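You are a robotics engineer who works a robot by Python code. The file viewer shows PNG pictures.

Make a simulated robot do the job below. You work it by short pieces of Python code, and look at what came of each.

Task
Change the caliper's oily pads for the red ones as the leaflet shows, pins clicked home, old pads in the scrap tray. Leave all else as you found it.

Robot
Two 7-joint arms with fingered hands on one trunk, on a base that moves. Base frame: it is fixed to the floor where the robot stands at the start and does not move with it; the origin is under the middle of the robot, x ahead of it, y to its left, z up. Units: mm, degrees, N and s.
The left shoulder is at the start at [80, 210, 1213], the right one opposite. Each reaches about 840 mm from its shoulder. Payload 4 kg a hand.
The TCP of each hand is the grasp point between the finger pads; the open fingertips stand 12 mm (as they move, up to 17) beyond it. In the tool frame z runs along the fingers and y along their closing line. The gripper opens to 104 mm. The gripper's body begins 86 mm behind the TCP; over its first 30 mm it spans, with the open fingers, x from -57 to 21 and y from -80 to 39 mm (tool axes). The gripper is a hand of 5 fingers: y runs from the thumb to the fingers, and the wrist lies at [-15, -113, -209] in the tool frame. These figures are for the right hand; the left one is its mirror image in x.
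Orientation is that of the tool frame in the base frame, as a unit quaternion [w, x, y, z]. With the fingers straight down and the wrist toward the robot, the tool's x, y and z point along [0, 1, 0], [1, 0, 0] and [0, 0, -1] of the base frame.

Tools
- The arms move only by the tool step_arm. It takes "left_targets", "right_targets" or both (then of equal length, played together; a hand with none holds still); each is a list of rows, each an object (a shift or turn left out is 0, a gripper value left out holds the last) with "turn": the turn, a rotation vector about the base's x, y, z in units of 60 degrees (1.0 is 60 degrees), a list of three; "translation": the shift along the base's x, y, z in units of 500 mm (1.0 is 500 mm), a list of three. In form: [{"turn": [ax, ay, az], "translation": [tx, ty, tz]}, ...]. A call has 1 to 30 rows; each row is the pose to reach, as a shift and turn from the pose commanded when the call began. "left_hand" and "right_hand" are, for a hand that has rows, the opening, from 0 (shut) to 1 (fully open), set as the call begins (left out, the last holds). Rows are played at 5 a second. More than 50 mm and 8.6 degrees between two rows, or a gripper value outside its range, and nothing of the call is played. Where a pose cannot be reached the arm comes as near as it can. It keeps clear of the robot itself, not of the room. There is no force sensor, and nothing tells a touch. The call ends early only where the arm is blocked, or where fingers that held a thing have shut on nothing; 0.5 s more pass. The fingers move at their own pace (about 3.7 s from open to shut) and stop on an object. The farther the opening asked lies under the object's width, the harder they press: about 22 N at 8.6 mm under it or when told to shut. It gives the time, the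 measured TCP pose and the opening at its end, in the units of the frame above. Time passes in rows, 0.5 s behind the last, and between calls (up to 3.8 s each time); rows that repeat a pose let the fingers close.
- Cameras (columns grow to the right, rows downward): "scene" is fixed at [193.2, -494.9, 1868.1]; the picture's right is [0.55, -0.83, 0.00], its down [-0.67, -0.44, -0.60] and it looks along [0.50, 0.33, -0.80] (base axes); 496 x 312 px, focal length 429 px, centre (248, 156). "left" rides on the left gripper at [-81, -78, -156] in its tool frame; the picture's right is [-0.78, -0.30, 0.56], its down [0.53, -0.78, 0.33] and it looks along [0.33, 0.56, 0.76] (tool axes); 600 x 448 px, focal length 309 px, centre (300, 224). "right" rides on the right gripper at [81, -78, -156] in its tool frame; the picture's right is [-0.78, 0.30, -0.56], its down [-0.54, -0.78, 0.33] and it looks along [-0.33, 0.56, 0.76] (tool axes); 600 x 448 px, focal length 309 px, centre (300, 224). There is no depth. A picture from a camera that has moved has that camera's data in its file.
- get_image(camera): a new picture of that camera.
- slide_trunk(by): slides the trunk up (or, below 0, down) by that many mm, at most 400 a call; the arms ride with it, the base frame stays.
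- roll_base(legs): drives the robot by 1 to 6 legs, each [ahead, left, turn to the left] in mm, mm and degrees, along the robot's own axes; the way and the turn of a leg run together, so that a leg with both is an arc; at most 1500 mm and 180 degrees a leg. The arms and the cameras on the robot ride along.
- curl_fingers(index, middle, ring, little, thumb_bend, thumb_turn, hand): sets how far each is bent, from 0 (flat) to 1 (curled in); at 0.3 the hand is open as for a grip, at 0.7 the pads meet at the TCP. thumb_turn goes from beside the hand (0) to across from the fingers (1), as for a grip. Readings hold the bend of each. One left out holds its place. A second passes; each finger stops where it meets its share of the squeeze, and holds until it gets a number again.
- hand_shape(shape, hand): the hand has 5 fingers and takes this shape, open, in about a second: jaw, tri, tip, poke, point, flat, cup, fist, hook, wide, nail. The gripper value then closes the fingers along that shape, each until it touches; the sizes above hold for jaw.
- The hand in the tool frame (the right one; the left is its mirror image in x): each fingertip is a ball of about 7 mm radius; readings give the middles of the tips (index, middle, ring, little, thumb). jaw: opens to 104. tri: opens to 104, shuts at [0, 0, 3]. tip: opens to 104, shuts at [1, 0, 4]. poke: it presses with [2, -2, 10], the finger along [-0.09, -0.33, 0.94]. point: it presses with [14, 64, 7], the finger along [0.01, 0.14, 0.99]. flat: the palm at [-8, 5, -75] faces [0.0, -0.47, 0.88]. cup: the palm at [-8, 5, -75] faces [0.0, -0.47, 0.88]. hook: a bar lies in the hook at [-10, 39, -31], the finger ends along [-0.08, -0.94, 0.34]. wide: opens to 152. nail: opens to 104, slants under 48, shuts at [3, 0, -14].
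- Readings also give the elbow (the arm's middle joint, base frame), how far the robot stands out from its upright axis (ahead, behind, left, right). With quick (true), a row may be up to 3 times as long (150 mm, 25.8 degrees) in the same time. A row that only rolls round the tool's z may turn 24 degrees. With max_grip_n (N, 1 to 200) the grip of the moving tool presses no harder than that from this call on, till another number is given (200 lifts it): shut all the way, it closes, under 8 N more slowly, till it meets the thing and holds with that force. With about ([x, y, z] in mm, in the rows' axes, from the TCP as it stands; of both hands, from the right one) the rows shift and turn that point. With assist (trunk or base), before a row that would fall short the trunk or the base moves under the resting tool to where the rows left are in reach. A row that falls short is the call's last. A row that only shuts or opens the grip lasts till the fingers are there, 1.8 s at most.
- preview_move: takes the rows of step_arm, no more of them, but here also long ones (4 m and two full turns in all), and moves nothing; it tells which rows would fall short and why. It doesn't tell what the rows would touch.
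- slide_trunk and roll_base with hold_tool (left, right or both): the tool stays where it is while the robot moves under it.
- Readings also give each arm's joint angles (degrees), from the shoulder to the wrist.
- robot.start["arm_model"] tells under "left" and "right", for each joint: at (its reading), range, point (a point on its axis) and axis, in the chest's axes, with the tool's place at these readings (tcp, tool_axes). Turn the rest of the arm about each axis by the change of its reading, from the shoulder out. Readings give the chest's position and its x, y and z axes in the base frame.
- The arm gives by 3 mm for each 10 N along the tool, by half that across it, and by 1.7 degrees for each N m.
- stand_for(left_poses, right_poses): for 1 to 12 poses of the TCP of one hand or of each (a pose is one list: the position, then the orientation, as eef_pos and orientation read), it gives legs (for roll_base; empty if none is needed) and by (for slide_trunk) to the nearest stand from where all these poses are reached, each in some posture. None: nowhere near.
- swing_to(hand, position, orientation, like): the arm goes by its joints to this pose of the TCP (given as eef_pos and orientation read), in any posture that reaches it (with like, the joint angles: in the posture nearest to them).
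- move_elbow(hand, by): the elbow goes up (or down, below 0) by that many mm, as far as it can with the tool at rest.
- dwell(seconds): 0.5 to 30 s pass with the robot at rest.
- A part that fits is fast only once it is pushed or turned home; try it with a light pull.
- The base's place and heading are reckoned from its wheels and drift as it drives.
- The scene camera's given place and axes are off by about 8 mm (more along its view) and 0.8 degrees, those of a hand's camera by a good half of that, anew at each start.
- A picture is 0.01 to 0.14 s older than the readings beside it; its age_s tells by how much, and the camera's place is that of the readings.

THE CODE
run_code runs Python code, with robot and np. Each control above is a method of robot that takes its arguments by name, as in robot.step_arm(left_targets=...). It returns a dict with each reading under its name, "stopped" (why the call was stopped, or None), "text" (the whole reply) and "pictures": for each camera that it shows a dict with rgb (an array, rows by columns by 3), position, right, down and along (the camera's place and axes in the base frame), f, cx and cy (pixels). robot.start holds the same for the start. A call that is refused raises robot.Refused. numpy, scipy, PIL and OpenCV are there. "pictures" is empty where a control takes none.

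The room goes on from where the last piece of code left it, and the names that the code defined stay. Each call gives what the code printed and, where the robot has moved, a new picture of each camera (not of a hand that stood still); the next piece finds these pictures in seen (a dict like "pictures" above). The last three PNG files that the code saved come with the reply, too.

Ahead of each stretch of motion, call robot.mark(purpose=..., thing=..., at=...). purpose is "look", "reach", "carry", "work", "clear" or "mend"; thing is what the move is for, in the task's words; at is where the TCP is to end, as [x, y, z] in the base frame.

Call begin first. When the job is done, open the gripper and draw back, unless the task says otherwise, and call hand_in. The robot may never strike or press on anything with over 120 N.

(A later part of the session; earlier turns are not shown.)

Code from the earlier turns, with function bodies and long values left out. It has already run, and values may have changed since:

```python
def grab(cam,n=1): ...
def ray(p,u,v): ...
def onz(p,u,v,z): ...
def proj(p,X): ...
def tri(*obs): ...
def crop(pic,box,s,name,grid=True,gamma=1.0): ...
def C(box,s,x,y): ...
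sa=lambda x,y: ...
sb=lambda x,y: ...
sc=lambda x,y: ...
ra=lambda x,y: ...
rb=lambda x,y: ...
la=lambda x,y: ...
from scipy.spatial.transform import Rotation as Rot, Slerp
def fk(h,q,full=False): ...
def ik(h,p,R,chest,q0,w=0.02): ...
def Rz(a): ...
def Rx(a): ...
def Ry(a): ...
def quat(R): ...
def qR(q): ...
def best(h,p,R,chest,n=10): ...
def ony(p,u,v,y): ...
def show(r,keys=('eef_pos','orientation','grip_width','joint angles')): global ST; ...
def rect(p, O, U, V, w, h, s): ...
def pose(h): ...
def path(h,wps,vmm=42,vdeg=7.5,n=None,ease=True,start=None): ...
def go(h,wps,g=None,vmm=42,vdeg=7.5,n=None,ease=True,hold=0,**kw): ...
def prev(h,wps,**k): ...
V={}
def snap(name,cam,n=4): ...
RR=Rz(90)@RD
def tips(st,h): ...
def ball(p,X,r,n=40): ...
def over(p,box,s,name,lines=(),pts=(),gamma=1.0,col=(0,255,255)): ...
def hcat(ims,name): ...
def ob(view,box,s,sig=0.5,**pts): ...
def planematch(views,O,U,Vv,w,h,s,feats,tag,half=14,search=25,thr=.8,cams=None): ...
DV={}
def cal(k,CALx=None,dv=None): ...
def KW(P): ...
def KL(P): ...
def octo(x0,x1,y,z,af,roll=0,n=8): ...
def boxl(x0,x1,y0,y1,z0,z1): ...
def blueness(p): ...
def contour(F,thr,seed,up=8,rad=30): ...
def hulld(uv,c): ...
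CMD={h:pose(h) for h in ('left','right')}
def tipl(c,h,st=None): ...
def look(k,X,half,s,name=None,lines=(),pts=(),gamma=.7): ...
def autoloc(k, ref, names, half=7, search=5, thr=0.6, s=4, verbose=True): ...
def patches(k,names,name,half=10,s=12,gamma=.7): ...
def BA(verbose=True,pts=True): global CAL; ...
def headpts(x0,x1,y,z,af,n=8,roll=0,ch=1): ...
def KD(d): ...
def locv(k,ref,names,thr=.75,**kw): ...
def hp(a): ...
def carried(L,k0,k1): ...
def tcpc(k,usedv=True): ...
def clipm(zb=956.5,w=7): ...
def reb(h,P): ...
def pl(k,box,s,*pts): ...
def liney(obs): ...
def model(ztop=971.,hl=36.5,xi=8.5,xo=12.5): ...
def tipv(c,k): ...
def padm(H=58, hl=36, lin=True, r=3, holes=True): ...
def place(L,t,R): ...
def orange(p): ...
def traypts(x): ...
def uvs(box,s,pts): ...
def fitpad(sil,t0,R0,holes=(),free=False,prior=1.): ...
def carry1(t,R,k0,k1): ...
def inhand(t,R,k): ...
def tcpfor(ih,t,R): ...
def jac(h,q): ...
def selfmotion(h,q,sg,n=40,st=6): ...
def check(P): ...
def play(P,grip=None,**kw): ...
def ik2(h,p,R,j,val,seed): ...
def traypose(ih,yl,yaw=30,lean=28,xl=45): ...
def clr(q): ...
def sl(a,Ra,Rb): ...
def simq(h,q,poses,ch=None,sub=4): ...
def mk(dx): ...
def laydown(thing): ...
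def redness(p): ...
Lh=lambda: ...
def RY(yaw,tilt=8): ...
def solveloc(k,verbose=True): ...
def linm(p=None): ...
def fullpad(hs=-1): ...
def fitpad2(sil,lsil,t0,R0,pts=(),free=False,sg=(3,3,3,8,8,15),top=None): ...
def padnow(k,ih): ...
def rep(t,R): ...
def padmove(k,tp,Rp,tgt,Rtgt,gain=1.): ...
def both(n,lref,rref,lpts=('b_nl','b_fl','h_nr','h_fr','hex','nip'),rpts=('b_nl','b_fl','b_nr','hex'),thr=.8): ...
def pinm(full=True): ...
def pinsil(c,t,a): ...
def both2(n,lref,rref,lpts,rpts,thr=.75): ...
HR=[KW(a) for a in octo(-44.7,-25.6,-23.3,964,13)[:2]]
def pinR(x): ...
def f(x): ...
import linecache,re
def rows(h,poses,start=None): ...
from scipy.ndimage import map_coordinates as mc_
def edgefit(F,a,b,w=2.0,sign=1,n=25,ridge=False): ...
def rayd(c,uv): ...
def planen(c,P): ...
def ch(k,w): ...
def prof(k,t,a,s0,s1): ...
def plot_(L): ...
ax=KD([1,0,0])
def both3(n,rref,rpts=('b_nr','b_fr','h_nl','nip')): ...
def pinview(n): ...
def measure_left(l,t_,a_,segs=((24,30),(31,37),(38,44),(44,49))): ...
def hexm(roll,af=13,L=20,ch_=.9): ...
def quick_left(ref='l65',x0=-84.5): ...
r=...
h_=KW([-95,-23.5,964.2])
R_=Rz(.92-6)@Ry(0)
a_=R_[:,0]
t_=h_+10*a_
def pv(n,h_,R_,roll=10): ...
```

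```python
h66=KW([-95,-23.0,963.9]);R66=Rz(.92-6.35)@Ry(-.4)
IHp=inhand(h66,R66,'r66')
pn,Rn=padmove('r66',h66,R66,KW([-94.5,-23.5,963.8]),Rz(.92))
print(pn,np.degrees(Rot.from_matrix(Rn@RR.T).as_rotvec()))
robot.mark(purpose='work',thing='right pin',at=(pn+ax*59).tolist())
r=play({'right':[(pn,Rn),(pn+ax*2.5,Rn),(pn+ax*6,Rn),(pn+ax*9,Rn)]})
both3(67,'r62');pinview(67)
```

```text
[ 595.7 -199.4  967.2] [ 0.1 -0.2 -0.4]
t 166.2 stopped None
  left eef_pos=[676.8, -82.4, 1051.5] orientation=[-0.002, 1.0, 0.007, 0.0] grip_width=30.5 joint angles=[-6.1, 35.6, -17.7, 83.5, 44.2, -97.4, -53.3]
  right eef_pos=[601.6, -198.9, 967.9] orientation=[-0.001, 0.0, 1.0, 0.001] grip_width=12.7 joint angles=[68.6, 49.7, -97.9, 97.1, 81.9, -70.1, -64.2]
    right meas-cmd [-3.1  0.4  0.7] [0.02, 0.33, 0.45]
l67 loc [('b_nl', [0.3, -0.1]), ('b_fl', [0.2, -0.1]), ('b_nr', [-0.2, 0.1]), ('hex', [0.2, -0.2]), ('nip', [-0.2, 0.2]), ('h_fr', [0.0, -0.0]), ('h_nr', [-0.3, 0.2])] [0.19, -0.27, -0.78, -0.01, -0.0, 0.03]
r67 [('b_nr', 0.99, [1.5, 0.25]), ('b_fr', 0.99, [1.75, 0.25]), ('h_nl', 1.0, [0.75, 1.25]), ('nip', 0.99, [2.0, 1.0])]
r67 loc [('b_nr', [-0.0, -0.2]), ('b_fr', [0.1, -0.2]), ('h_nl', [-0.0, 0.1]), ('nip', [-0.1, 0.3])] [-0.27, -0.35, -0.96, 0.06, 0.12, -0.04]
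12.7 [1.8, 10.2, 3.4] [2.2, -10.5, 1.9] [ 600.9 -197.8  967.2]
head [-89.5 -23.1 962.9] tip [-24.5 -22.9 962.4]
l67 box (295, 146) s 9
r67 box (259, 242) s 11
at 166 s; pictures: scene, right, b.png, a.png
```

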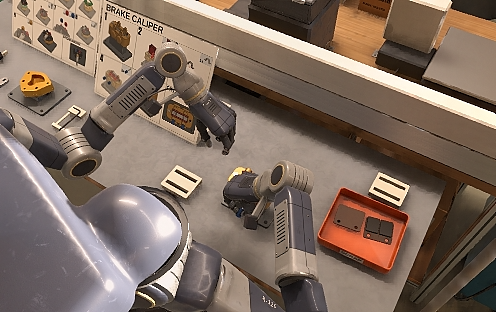

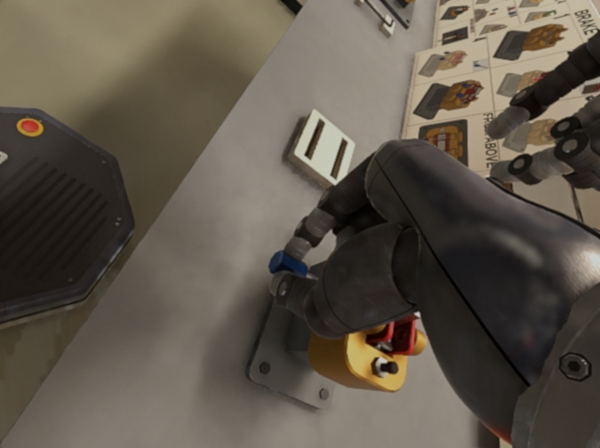

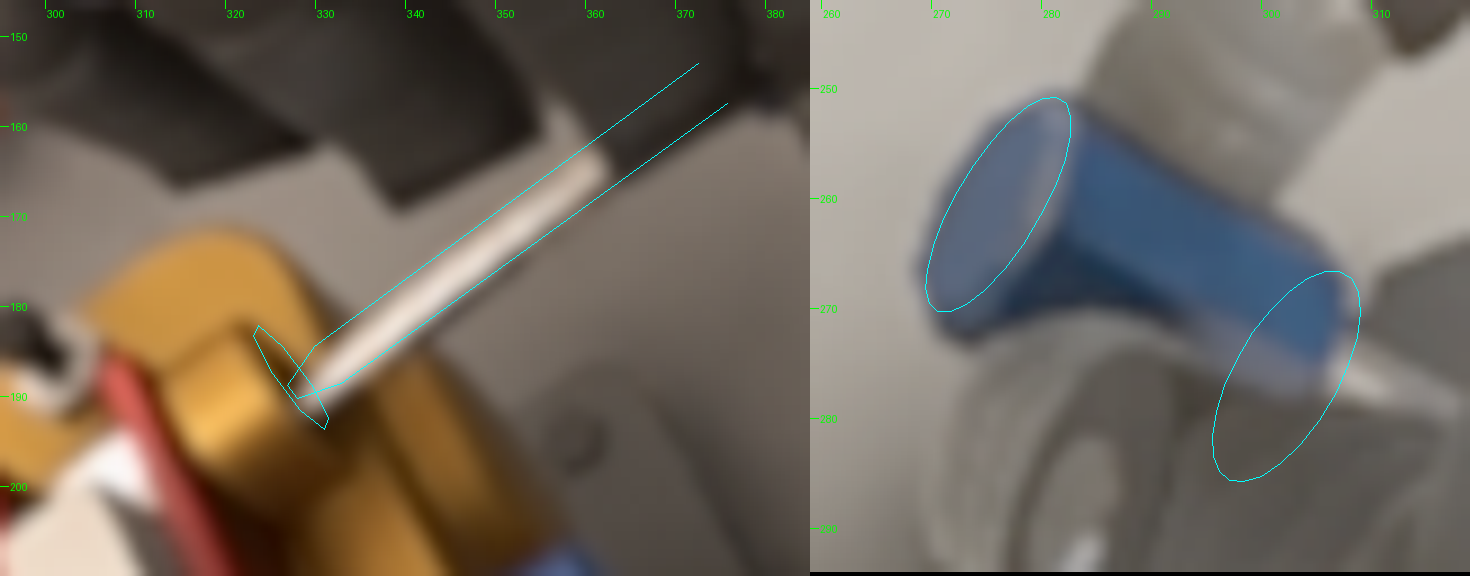

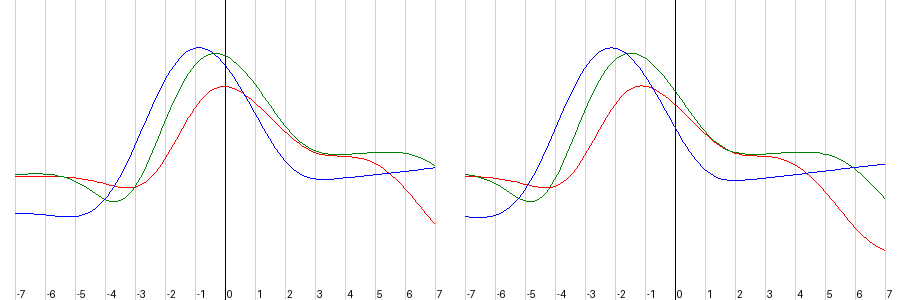

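```python
h_=KW([-90.4,-23.0,963.0]);R_=Rz(.92+2)@Ry(1);a_=R_[:,0];t_=h_+10*a_
print(measure_left('l67',t_,a_));print(KL(h_+65*a_))
for k,a,b,w,sg in (('r67',(286,254.3),(304,265.5),(-1,0,1),1),('r67',(282,264),(289,268),(0,1,1),-1),('r67',(294,270.8),(304,276.2),(1,0,0),1),('r67',(310,274.5),(316,277.5),(1,1,1),1)):
  try:
    e=edgefit(ch(k,w),a,b,sign=sg,w=2.2);n=planen(cal(k),e);print('     ',k,round(np.degrees(n@a_),1),round(n@(t_+6*a_-cal(k)['position']),2),np.round(n,2).tolist())
  except Exception as ex:print(ex)
pv(67,h_,R_,0)
look('r67',h_+a_*3,(36,26),16,'a.png',gamma=.6)
circ=[np.array([KW([-25.4,-23.3+r_*np.cos(t),964+r_*np.sin(t)]) for t in np.linspace(0,6.3,30)]) for r_ in (3.2,9)]
hcat([look(k,KW([-28,-23.3,964]),(16,16),16,lines=circ,gamma=.6) for k in ('l67','l62','l5')],'c.png')
```

```text
(array([[27. ,  1. , -0.7],
       [34. ,  1.1, -0.8],
       [41. ,  1. , -0.9],
       [46.5,  0.8, -1.1]]), array([ 0.1, -0.8,  0.6]))
[-25.4 -20.7 961.9]
  ang 28.8 rms 0.09 [295.16, 259.65]
      r67 -1.2 -6.42 [-0.06, 0.88, 0.48]
  ang 29.6 rms 0.06 [285.87, 265.35]
      r67 0.1 -0.35 [-0.03, 0.89, 0.45]
  ang 18.0 rms 0.81 [299.47, 272.64]
      r67 -10.1 -1.96 [-0.22, 0.9, 0.37]
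  ang 6.3 rms 0.36 [313.09, 275.83]
      r67 -19.8 -2.24 [-0.39, 0.88, 0.27]
l67 box (295, 146) s 9
r67 box (260, 243) s 11
r67 box (256, 243) s 16
l67 box (313, 170) s 16
l62 box (314, 169) s 16
l5 box (309, 171) s 16
at 166 s; pictures: b.png, a.png, c.png
```

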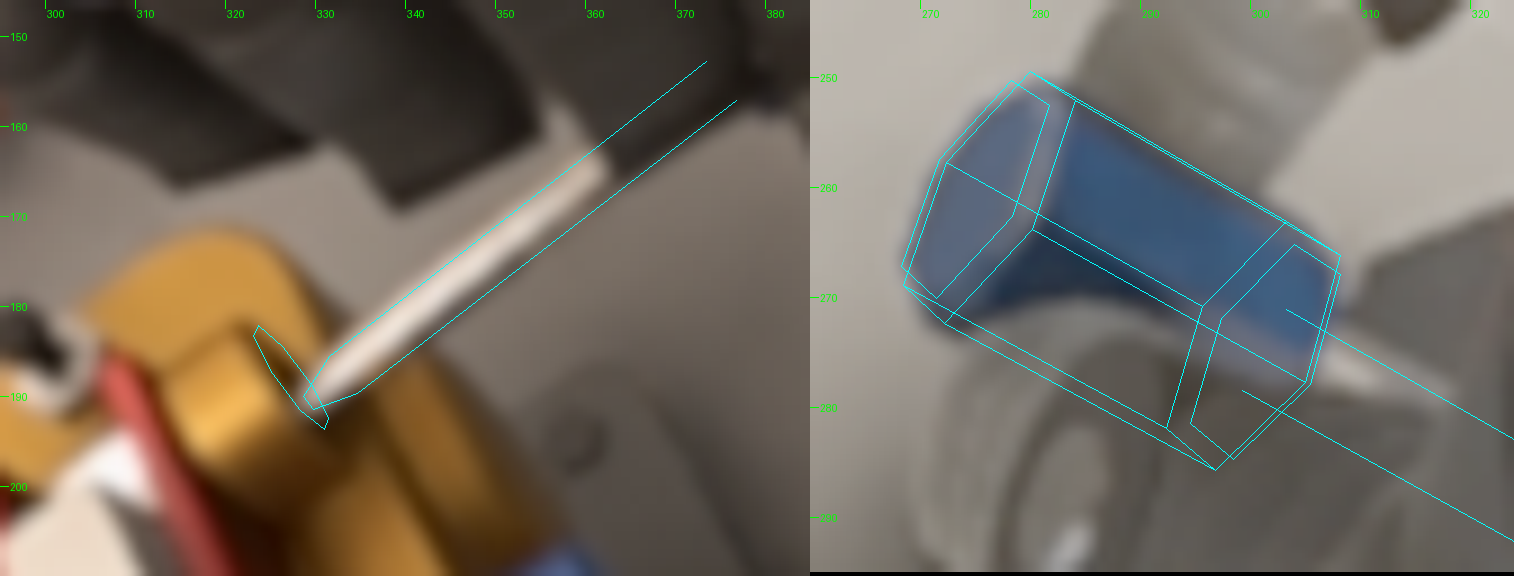

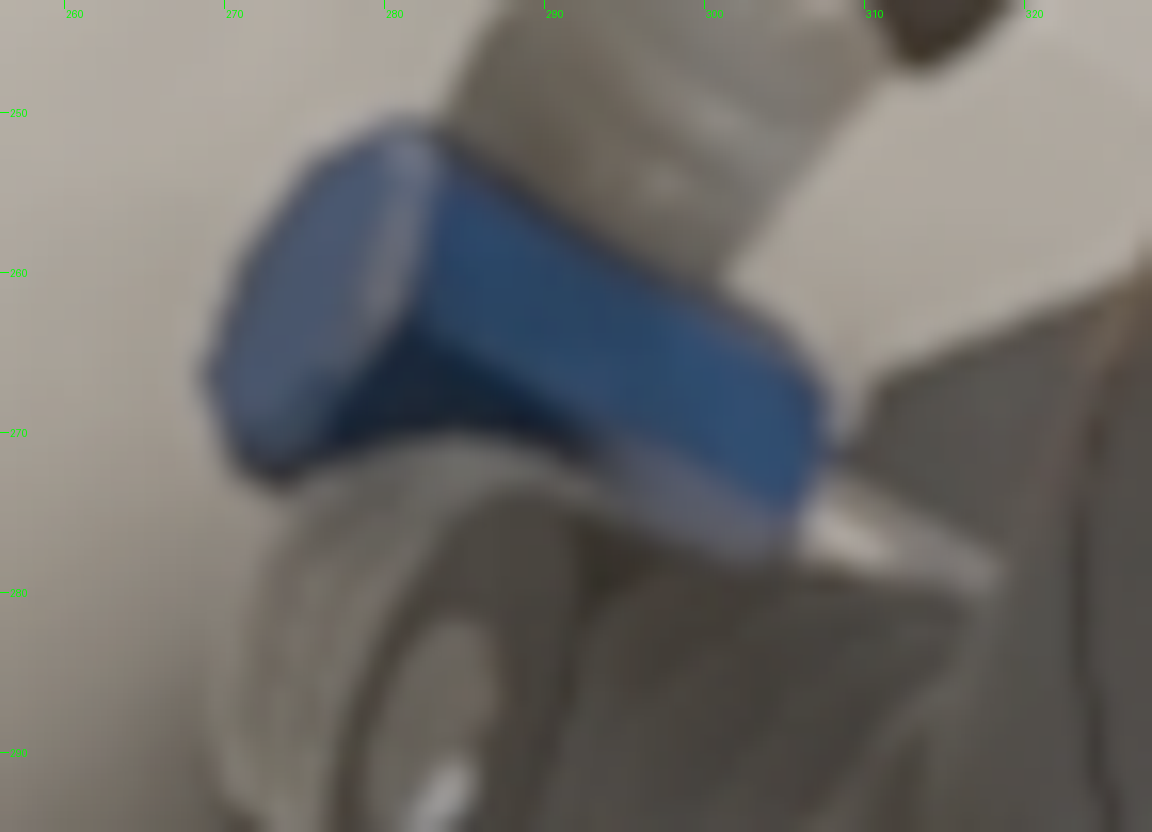

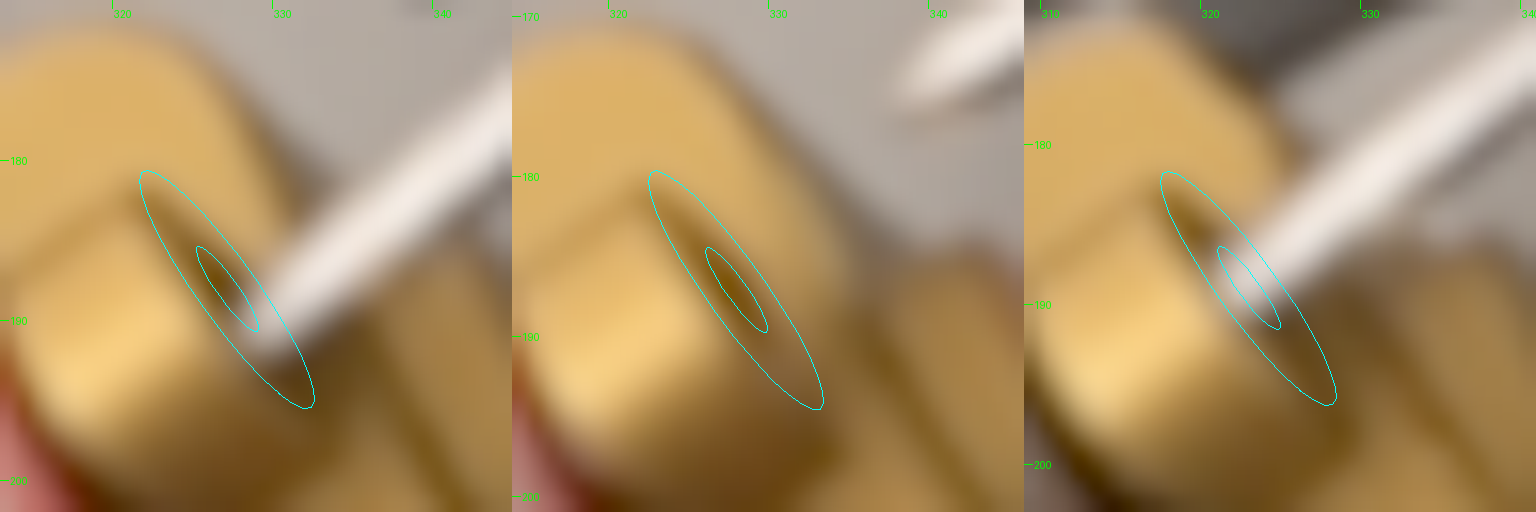

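```python
pc_,Rc_=CMD['right']
p1=pc_-ax*5.3+KD([0,-.4,.3]);R1=Rz(-2.0)@Rc_
robot.mark(purpose='mend',thing='right pin',at=p1.tolist())
r=play({'right':[(pc_+(p1-pc_)*.8,sl(.2,Rc_,R1)),(p1,R1)]})
both3(68,'r67');pinview(68)
hcat([look(k,KW([-28,-23.3,964]),(16,16),16,lines=circ,gamma=.6) for k in ('l67','l68','l5')],'c.png')
```

```text
t 166.9 stopped None
  left eef_pos=[679.0, -82.6, 1052.3] orientation=[-0.002, 1.0, 0.007, 0.0] grip_width=30.5 joint angles=[-6.1, 35.4, -17.8, 83.6, 44.2, -97.3, -53.3]
  right eef_pos=[600.6, -199.9, 966.7] orientation=[0.002, 0.018, 1.0, 0.004] grip_width=12.8 joint angles=[70.6, 49.8, -99.4, 98.4, 81.5, -68.5, -62.8]
    right meas-cmd [ 1.2 -0.2 -0.8] [0.36, -0.02, 0.39]
l68 loc [('b_nl', [0.2, -0.1]), ('b_fl', [-0.1, -0.0]), ('b_nr', [-0.2, -0.0]), ('hex', [-0.0, 0.1]), ('nip', [0.0, 0.1]), ('h_fr', [0.1, -0.3]), ('h_nr', [-0.1, 0.2])] [0.31, 0.19, -0.5, -0.01, -0.0, 0.03]
r68 [('b_nr', 0.98, [2.25, -0.0]), ('b_fr', 0.99, [1.75, -0.25]), ('h_nl', 1.0, [2.75, -0.0]), ('nip', 0.99, [1.5, -0.25])]
r68 loc [('b_nr', [-0.4, -0.1]), ('b_fr', [0.2, 0.0]), ('h_nl', [-0.1, -0.1]), ('nip', [0.2, 0.0])] [-1.23, -0.12, 0.43, -0.03, 0.13, 0.13]
12.8 [1.8, 10.2, 3.4] [0.1, -11.0, 2.0] [ 600.  -198.9  967.6]
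head [-90.5 -24.1 963.3] tip [-25.5 -26.  963. ]
l68 box (296, 145) s 9
r68 box (259, 242) s 11
l67 box (313, 170) s 16
l68 box (314, 169) s 16
l5 box (309, 171) s 16
at 167 s; pictures: scene, b.png, a.png, c.png
```

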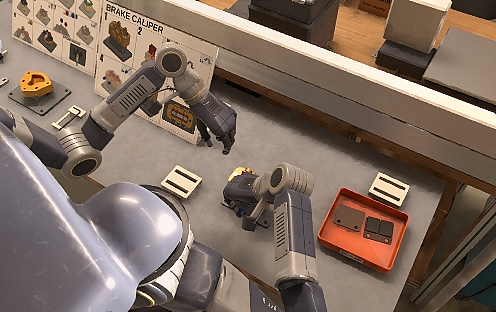

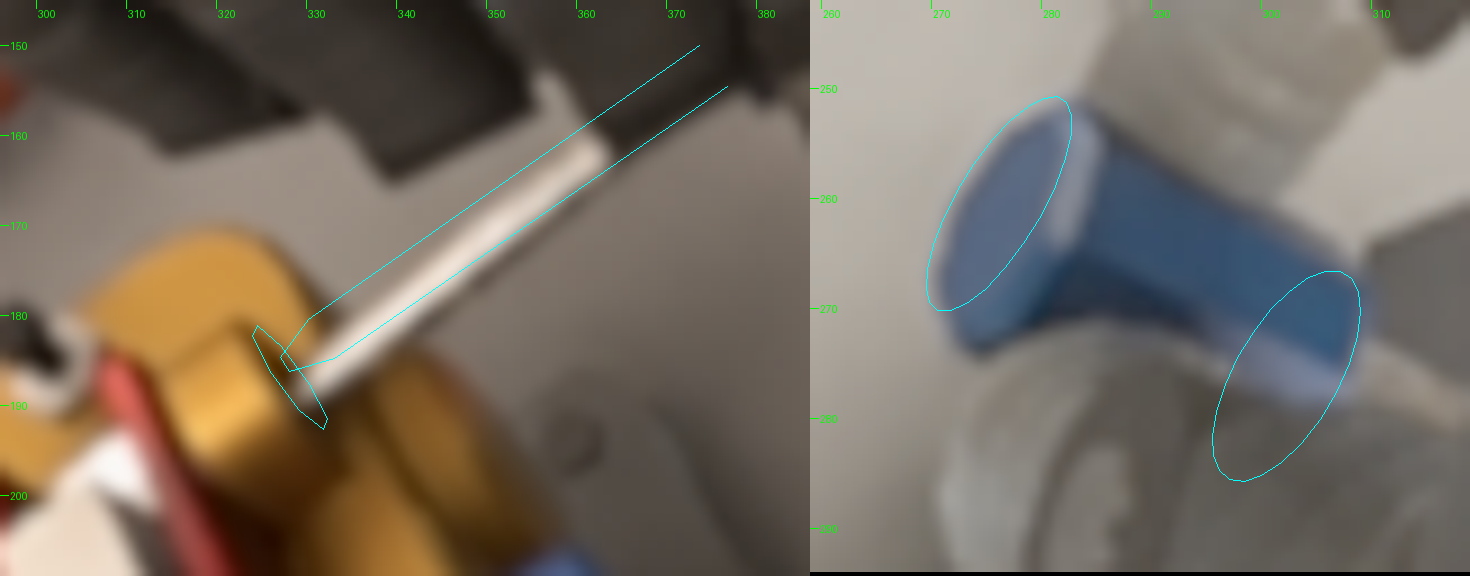

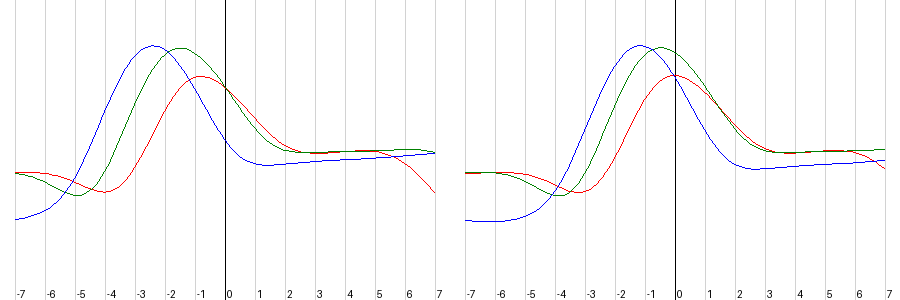

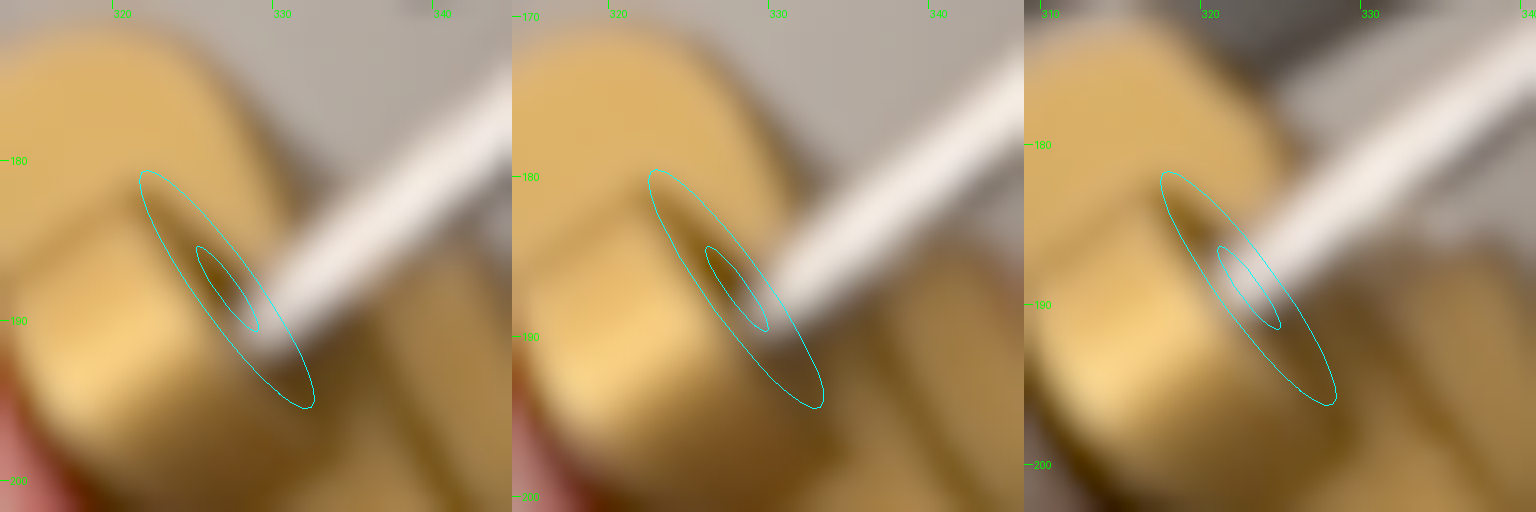

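```python
h_=KW([-90.6,-24.1,963.3]);R_=Rz(.92+2.6)@Ry(.5);a_=R_[:,0];t_=h_+10*a_
print(measure_left('l68',t_,a_));print(KL(h_+65*a_))
for k,a,b,w,sg in (('r68',(287,255),(306,266),(-1,0,1),1),('r68',(284,265),(291,269),(0,1,1),-1),('r68',(297,271.3),(305,275.3),(1,0,0),1),('r68',(311,273.5),(317,277),(1,1,1),1)):
  try:
    e=edgefit(ch(k,w),a,b,sign=sg,w=1.8);n=planen(cal(k),e);print('     ',k,round(np.degrees(n@a_),1),round(n@(t_+6*a_-cal(k)['position']),2),np.round(n,2).tolist())
  except Exception as ex:print(ex)
for k,A,B_,aa in (('r68',((284,265),(291,269)),((297,271.3),(305,275.3)),a_),('r66',((283,264),(290,268.5)),((295,271),(305,277)),R66[:,0]),('r67',((282,264),(289,268)),((295,270.8),(301,274)),(Rz(.92+2)@Ry(1))[:,0]),('r5',((284,266),(290,269.7)),((295,272.5),(300,275.5)),ax),('r4',((284,266),(290,269.7)),((295,272.5),(300,275.5)),ax)):
    e=np.r_[edgefit(ch(k,(0,1,1)),*A,sign=-1,w=1.6),edgefit(ch(k,(1,0,0)),*B_,sign=1,w=1.6)];print('>>>',k,round(np.degrees(planen(cal(k),e)@aa),1))
pv(68,h_,R_,0)
```

```text
(array([[27. ,  1.2, -0.7],
       [34. ,  1.1, -0.7],
       [41. ,  1. , -0.9],
       [46.5,  0.9, -1. ]]), array([ 0.1, -0.8,  0.6]))
[-25.7 -21.2 962.7]
  ang 28.2 rms 0.15 [296.54, 260.43]
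      r68 0.5 -6.07 [-0.04, 0.88, 0.48]
  ang 25.9 rms 0.07 [287.71, 266.62]
      r68 -0.8 -0.71 [-0.07, 0.9, 0.44]
  ang 24.6 rms 0.09 [301.2, 272.91]
      r68 -2.0 -1.01 [-0.09, 0.9, 0.43]
  ang 32.1 rms 0.09 [314.1, 275.08]
      r68 4.2 -3.28 [0.02, 0.87, 0.49]
  ang 25.9 rms 0.07 [287.71, 266.62]
  ang 24.6 rms 0.09 [301.2, 272.91]
>>> r68 -1.7
  ang 27.0 rms 0.13 [286.74, 265.88]
  ang 30.6 rms 0.07 [300.31, 273.48]
>>> r66 -1.5
  ang 29.1 rms 0.03 [285.87, 265.36]
  ang 27.6 rms 0.08 [298.42, 271.61]
>>> r67 -2.5
  ang 22.0 rms 0.41 [287.52, 267.01]
  ang 7.4 rms 0.14 [297.38, 274.2]
>>> r5 1.9
  ang 26.6 rms 0.26 [287.32, 267.34]
  ang 4.9 rms 0.33 [297.16, 274.56]
>>> r4 2.2
l68 box (296, 145) s 9
r68 box (261, 244) s 11
at 167 s; pictures: b.png
```

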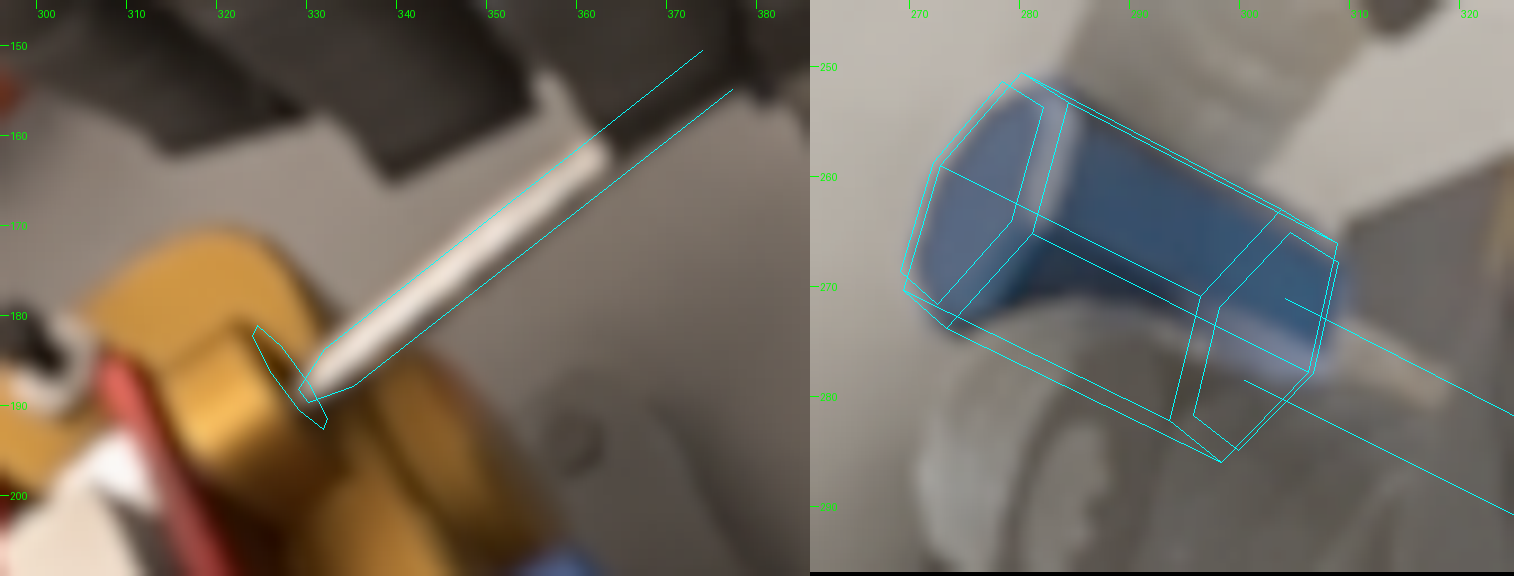

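```python
pc_,Rc_=CMD['right']
p1=pc_+KD([0,0,.4]);R1=Rz(-2.8)@Rc_
robot.mark(purpose='work',thing='right pin',at=(p1+ax*55).tolist())
r=play({'right':[(p1,R1),(p1+ax*1.2,R1),(p1+ax*4,R1)]})
IHp=inhand(h_,Rz(.92+3.1)@Ry(-.2),'r68')
both3(69,'r67');pinview(69)
hcat([look(k,KW([-28,-23.3,964]),(16,16),16,lines=circ,gamma=.6) for k in ('l68','l69','l5')],'c.png')
```

```text
t 167.8 stopped None
  left eef_pos=[679.1, -82.5, 1052.2] orientation=[-0.002, 1.0, 0.007, 0.0] grip_width=30.5 joint angles=[-6.1, 35.4, -17.8, 83.5, 44.2, -97.3, -53.3]
  right eef_pos=[603.2, -200.2, 966.8] orientation=[0.001, 0.042, 0.999, 0.006] grip_width=13.8 joint angles=[71.3, 49.2, -99.4, 98.7, 80.2, -67.5, -60.4]
    right meas-cmd [-0.2 -0.5 -1.1] [0.6, 0.08, 0.44]
l69 loc [('b_nl', [0.4, -0.2]), ('b_fl', [0.1, -0.0]), ('b_nr', [-0.3, -0.1]), ('hex', [0.1, 0.1]), ('nip', [-0.1, 0.1]), ('h_fr', [0.0, -0.2]), ('h_nr', [-0.2, 0.3])] [0.22, 0.26, -0.47, -0.03, 0.0, 0.01]
r69 [('b_nr', 0.99, [-0.25, -0.5]), ('b_fr', 0.99, [-0.5, -0.5]), ('h_nl', 1.0, [0.0, -2.0]), ('nip', 0.99, [-0.75, 0.25])]
r69 loc [('b_nr', [-0.0, -0.3]), ('b_fr', [0.1, -0.2]), ('h_nl', [-0.2, -0.1]), ('nip', [0.1, 0.6])] [0.16, -0.62, 0.4, 0.16, 0.01, 0.05]
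13.8 [1.8, 10.2, 3.4] [0.1, -11.0, 2.0] [ 603.7 -198.8  967.5]
head [-86.9 -24.1 963.2] tip [-21.9 -24.  963.3]
l69 box (296, 145) s 9
r69 box (259, 242) s 11
l68 box (314, 169) s 16
l69 box (314, 169) s 16
l5 box (309, 171) s 16
at 168 s; pictures: scene, right, b.png, a.png, c.png
```

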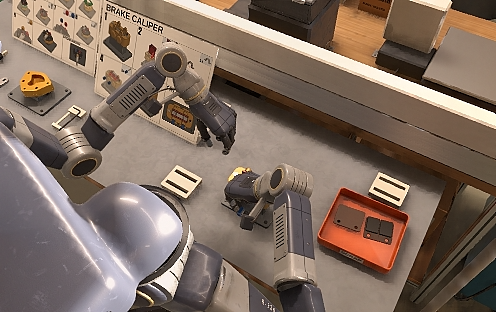

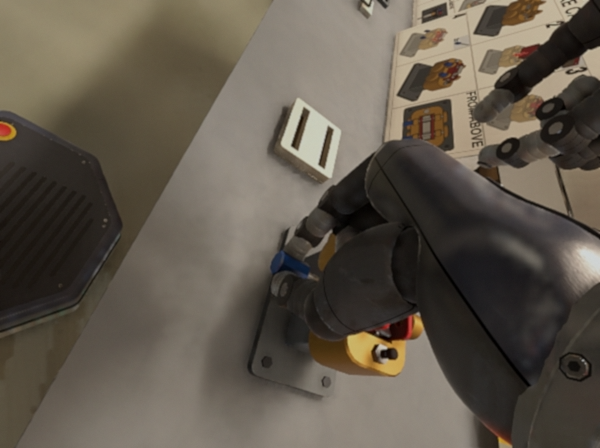

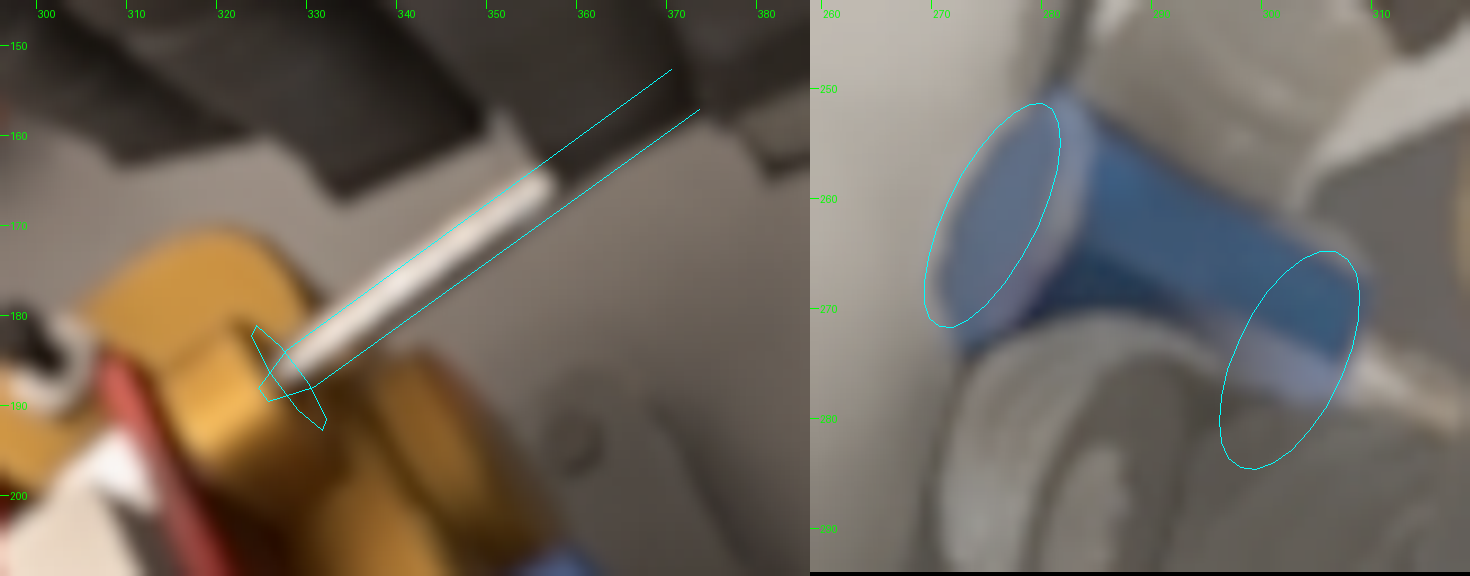

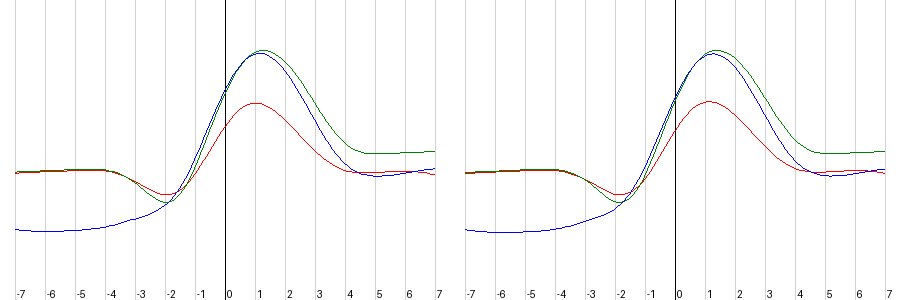

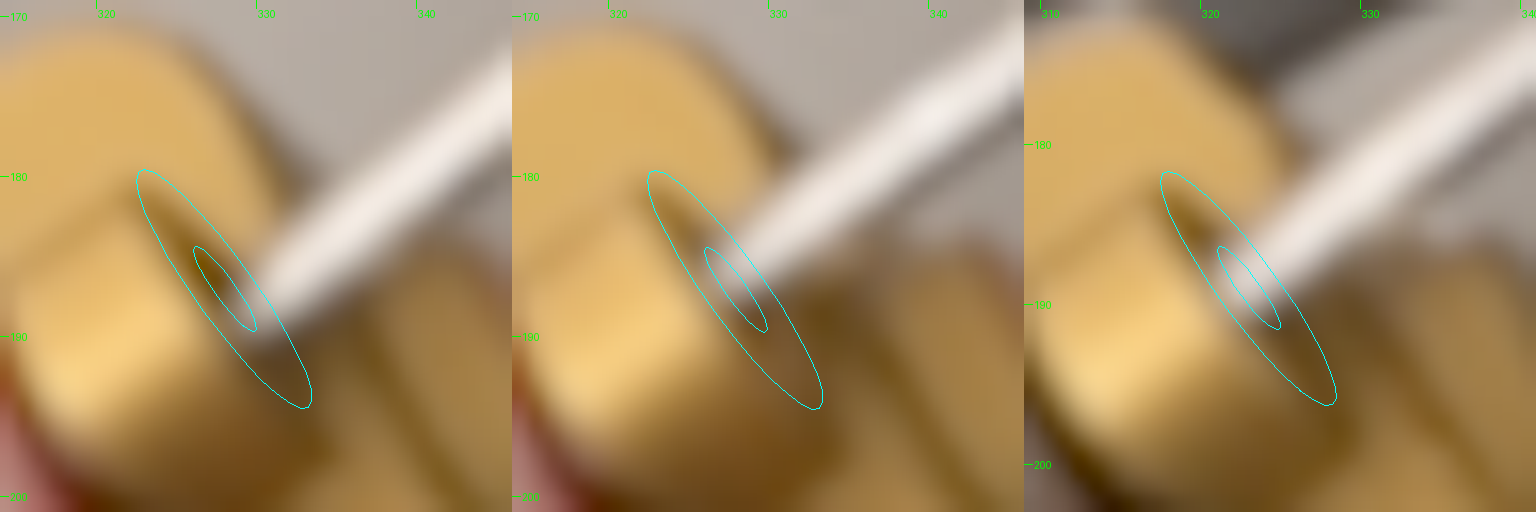

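```python
pc_,Rc_=CMD['right']
robot.mark(purpose='work',thing='right pin',at=(pc_+ax*51).tolist())
off=KD([0,.3,.5])
r=play({'right':[(pc_+ax*d+off*min(1,d/10),Rc_) for d in (3,7,11.5,16,20,23)]})
both3(70,'r69');pinview(70)
look('l70',KW([0,-5,964]),(45,40),10,'c.png',gamma=.8)
```

```text
t 169.3 stopped None
  left eef_pos=[677.6, -82.7, 1052.7] orientation=[-0.002, 1.0, 0.007, 0.0] grip_width=30.5 joint angles=[-6.1, 35.4, -17.8, 83.6, 44.2, -97.3, -53.3]
  right eef_pos=[623.5, -199.2, 968.9] orientation=[0.0, 0.041, 0.999, 0.004] grip_width=13.6 joint angles=[66.4, 49.9, -95.6, 94.5, 81.7, -68.0, -61.1]
    right meas-cmd [-2.9 -0.2  0.5] [0.38, 0.21, 0.55]
l70 loc [('b_nl', [0.4, -0.1]), ('b_fl', [0.1, -0.1]), ('b_nr', [-0.1, 0.4]), ('hex', [0.3, 0.0]), ('nip', [-0.4, -0.2]), ('h_fr', [-0.0, -0.3]), ('h_nr', [-0.2, 0.4])] [0.82, 0.1, -0.5, 0.03, -0.19, -0.01]
r70 [('b_nr', 0.99, [0.25, -1.75]), ('b_fr', 0.99, [0.0, -1.75]), ('h_nl', 1.0, [1.0, -3.5]), ('nip', 0.98, [-0.5, -1.25])]
r70 loc [('b_nr', [-0.1, -0.3]), ('b_fr', [0.0, -0.1]), ('h_nl', [-0.2, -0.0]), ('nip', [0.2, 0.3])] [-0.06, 0.28, 0.63, 0.19, 0.05, 0.14]
13.6 [1.8, 10.2, 3.4] [2.1, -11.3, 2.2] [ 623.6 -197.6  968.3]
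head [-67.  -23.2 964. ] tip [ -2.  -22.9 964.1]
l70 box (296, 146) s 9
r70 box (259, 242) s 11
l70 box (268, 176) s 10
at 169 s; pictures: scene, right, b.png, a.png, c.png
```

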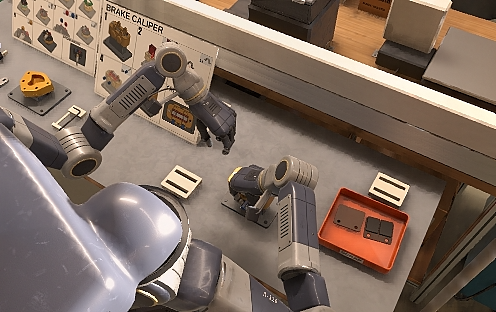

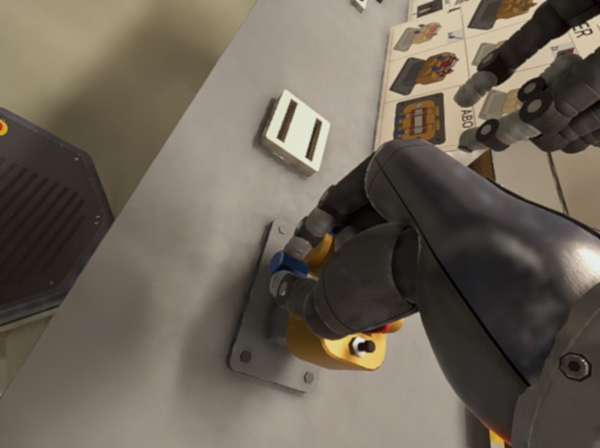

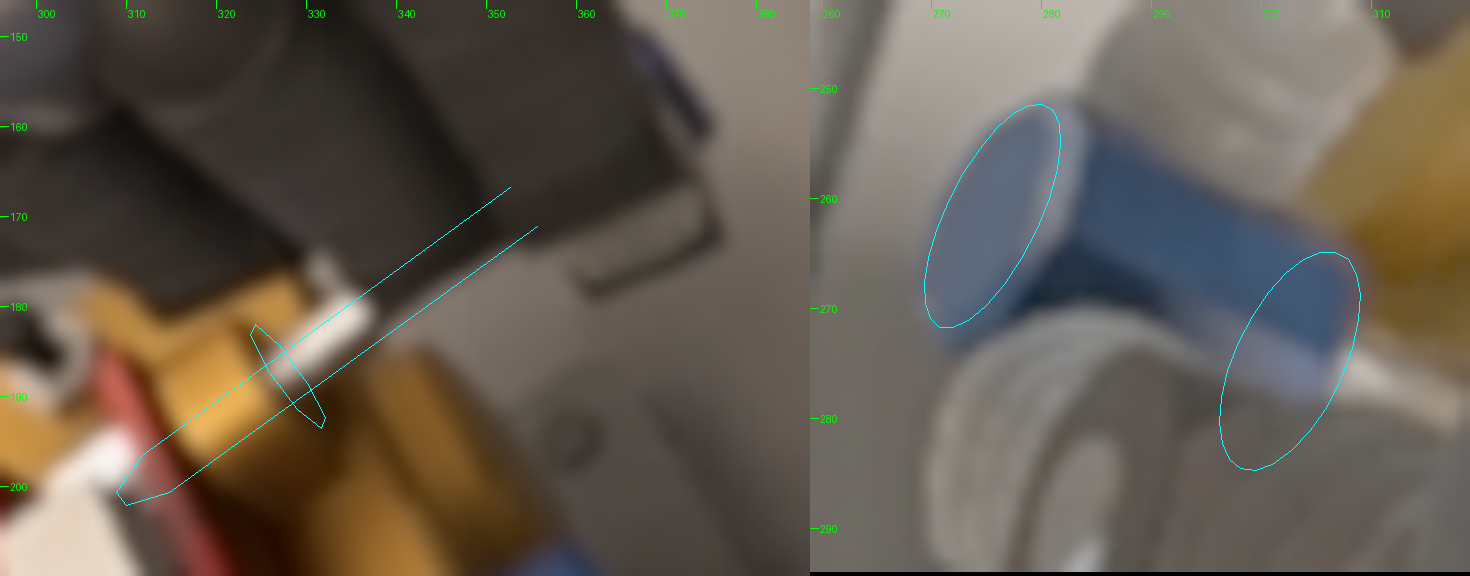

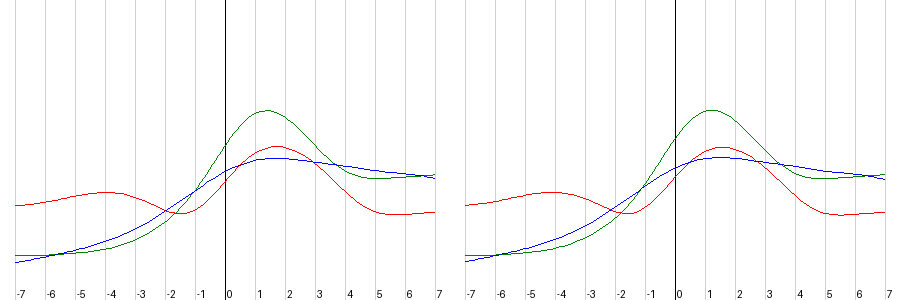

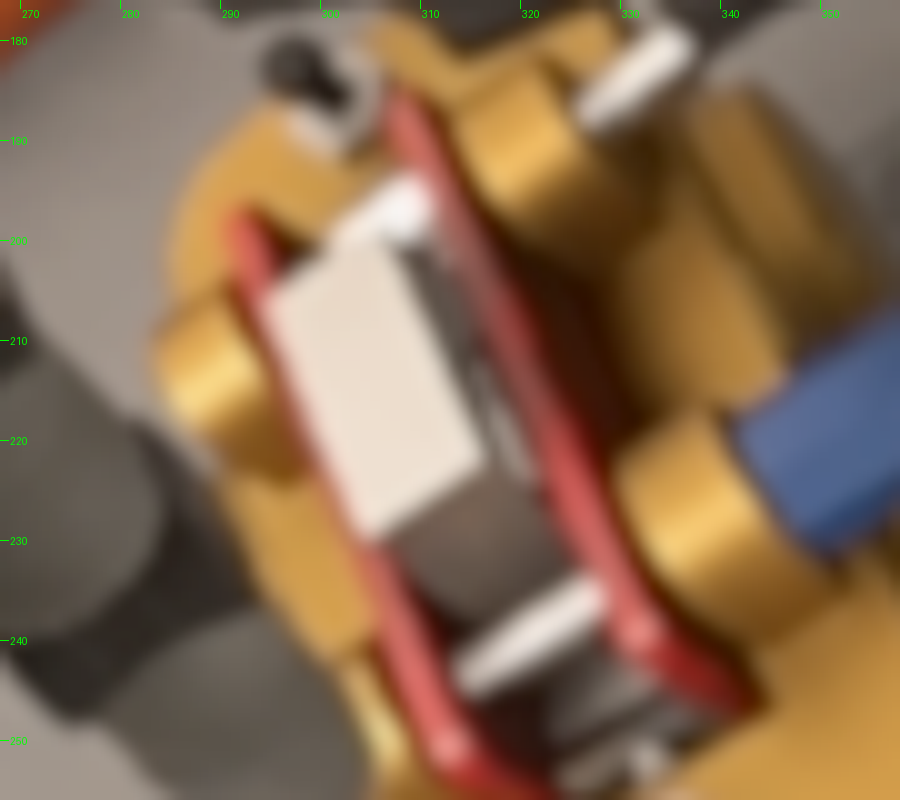

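```python
hcat([look(k,KW([0,-8,966]),(28,36),9,gamma=1) for k in ('l2','l69','l70')],'a.png')
hcat([look(k,KW([0,-20,966]),(18,18),14,gamma=1.6) for k in ('l2','l69','l70')],'b.png')
hcat([look(k,KW([0,-20,966]),(18,18),14,gamma=1.6) for k in ('l5','l6','l54')],'c.png')
```

```text
l2 box (279, 176) s 9
l69 box (283, 176) s 9
l70 box (283, 177) s 9
l2 box (285, 186) s 14
l69 box (289, 185) s 14
l70 box (289, 186) s 14
l5 box (285, 187) s 14
l6 box (285, 186) s 14
l54 box (290, 185) s 14
at 169 s; pictures: a.png, b.png, c.png
```

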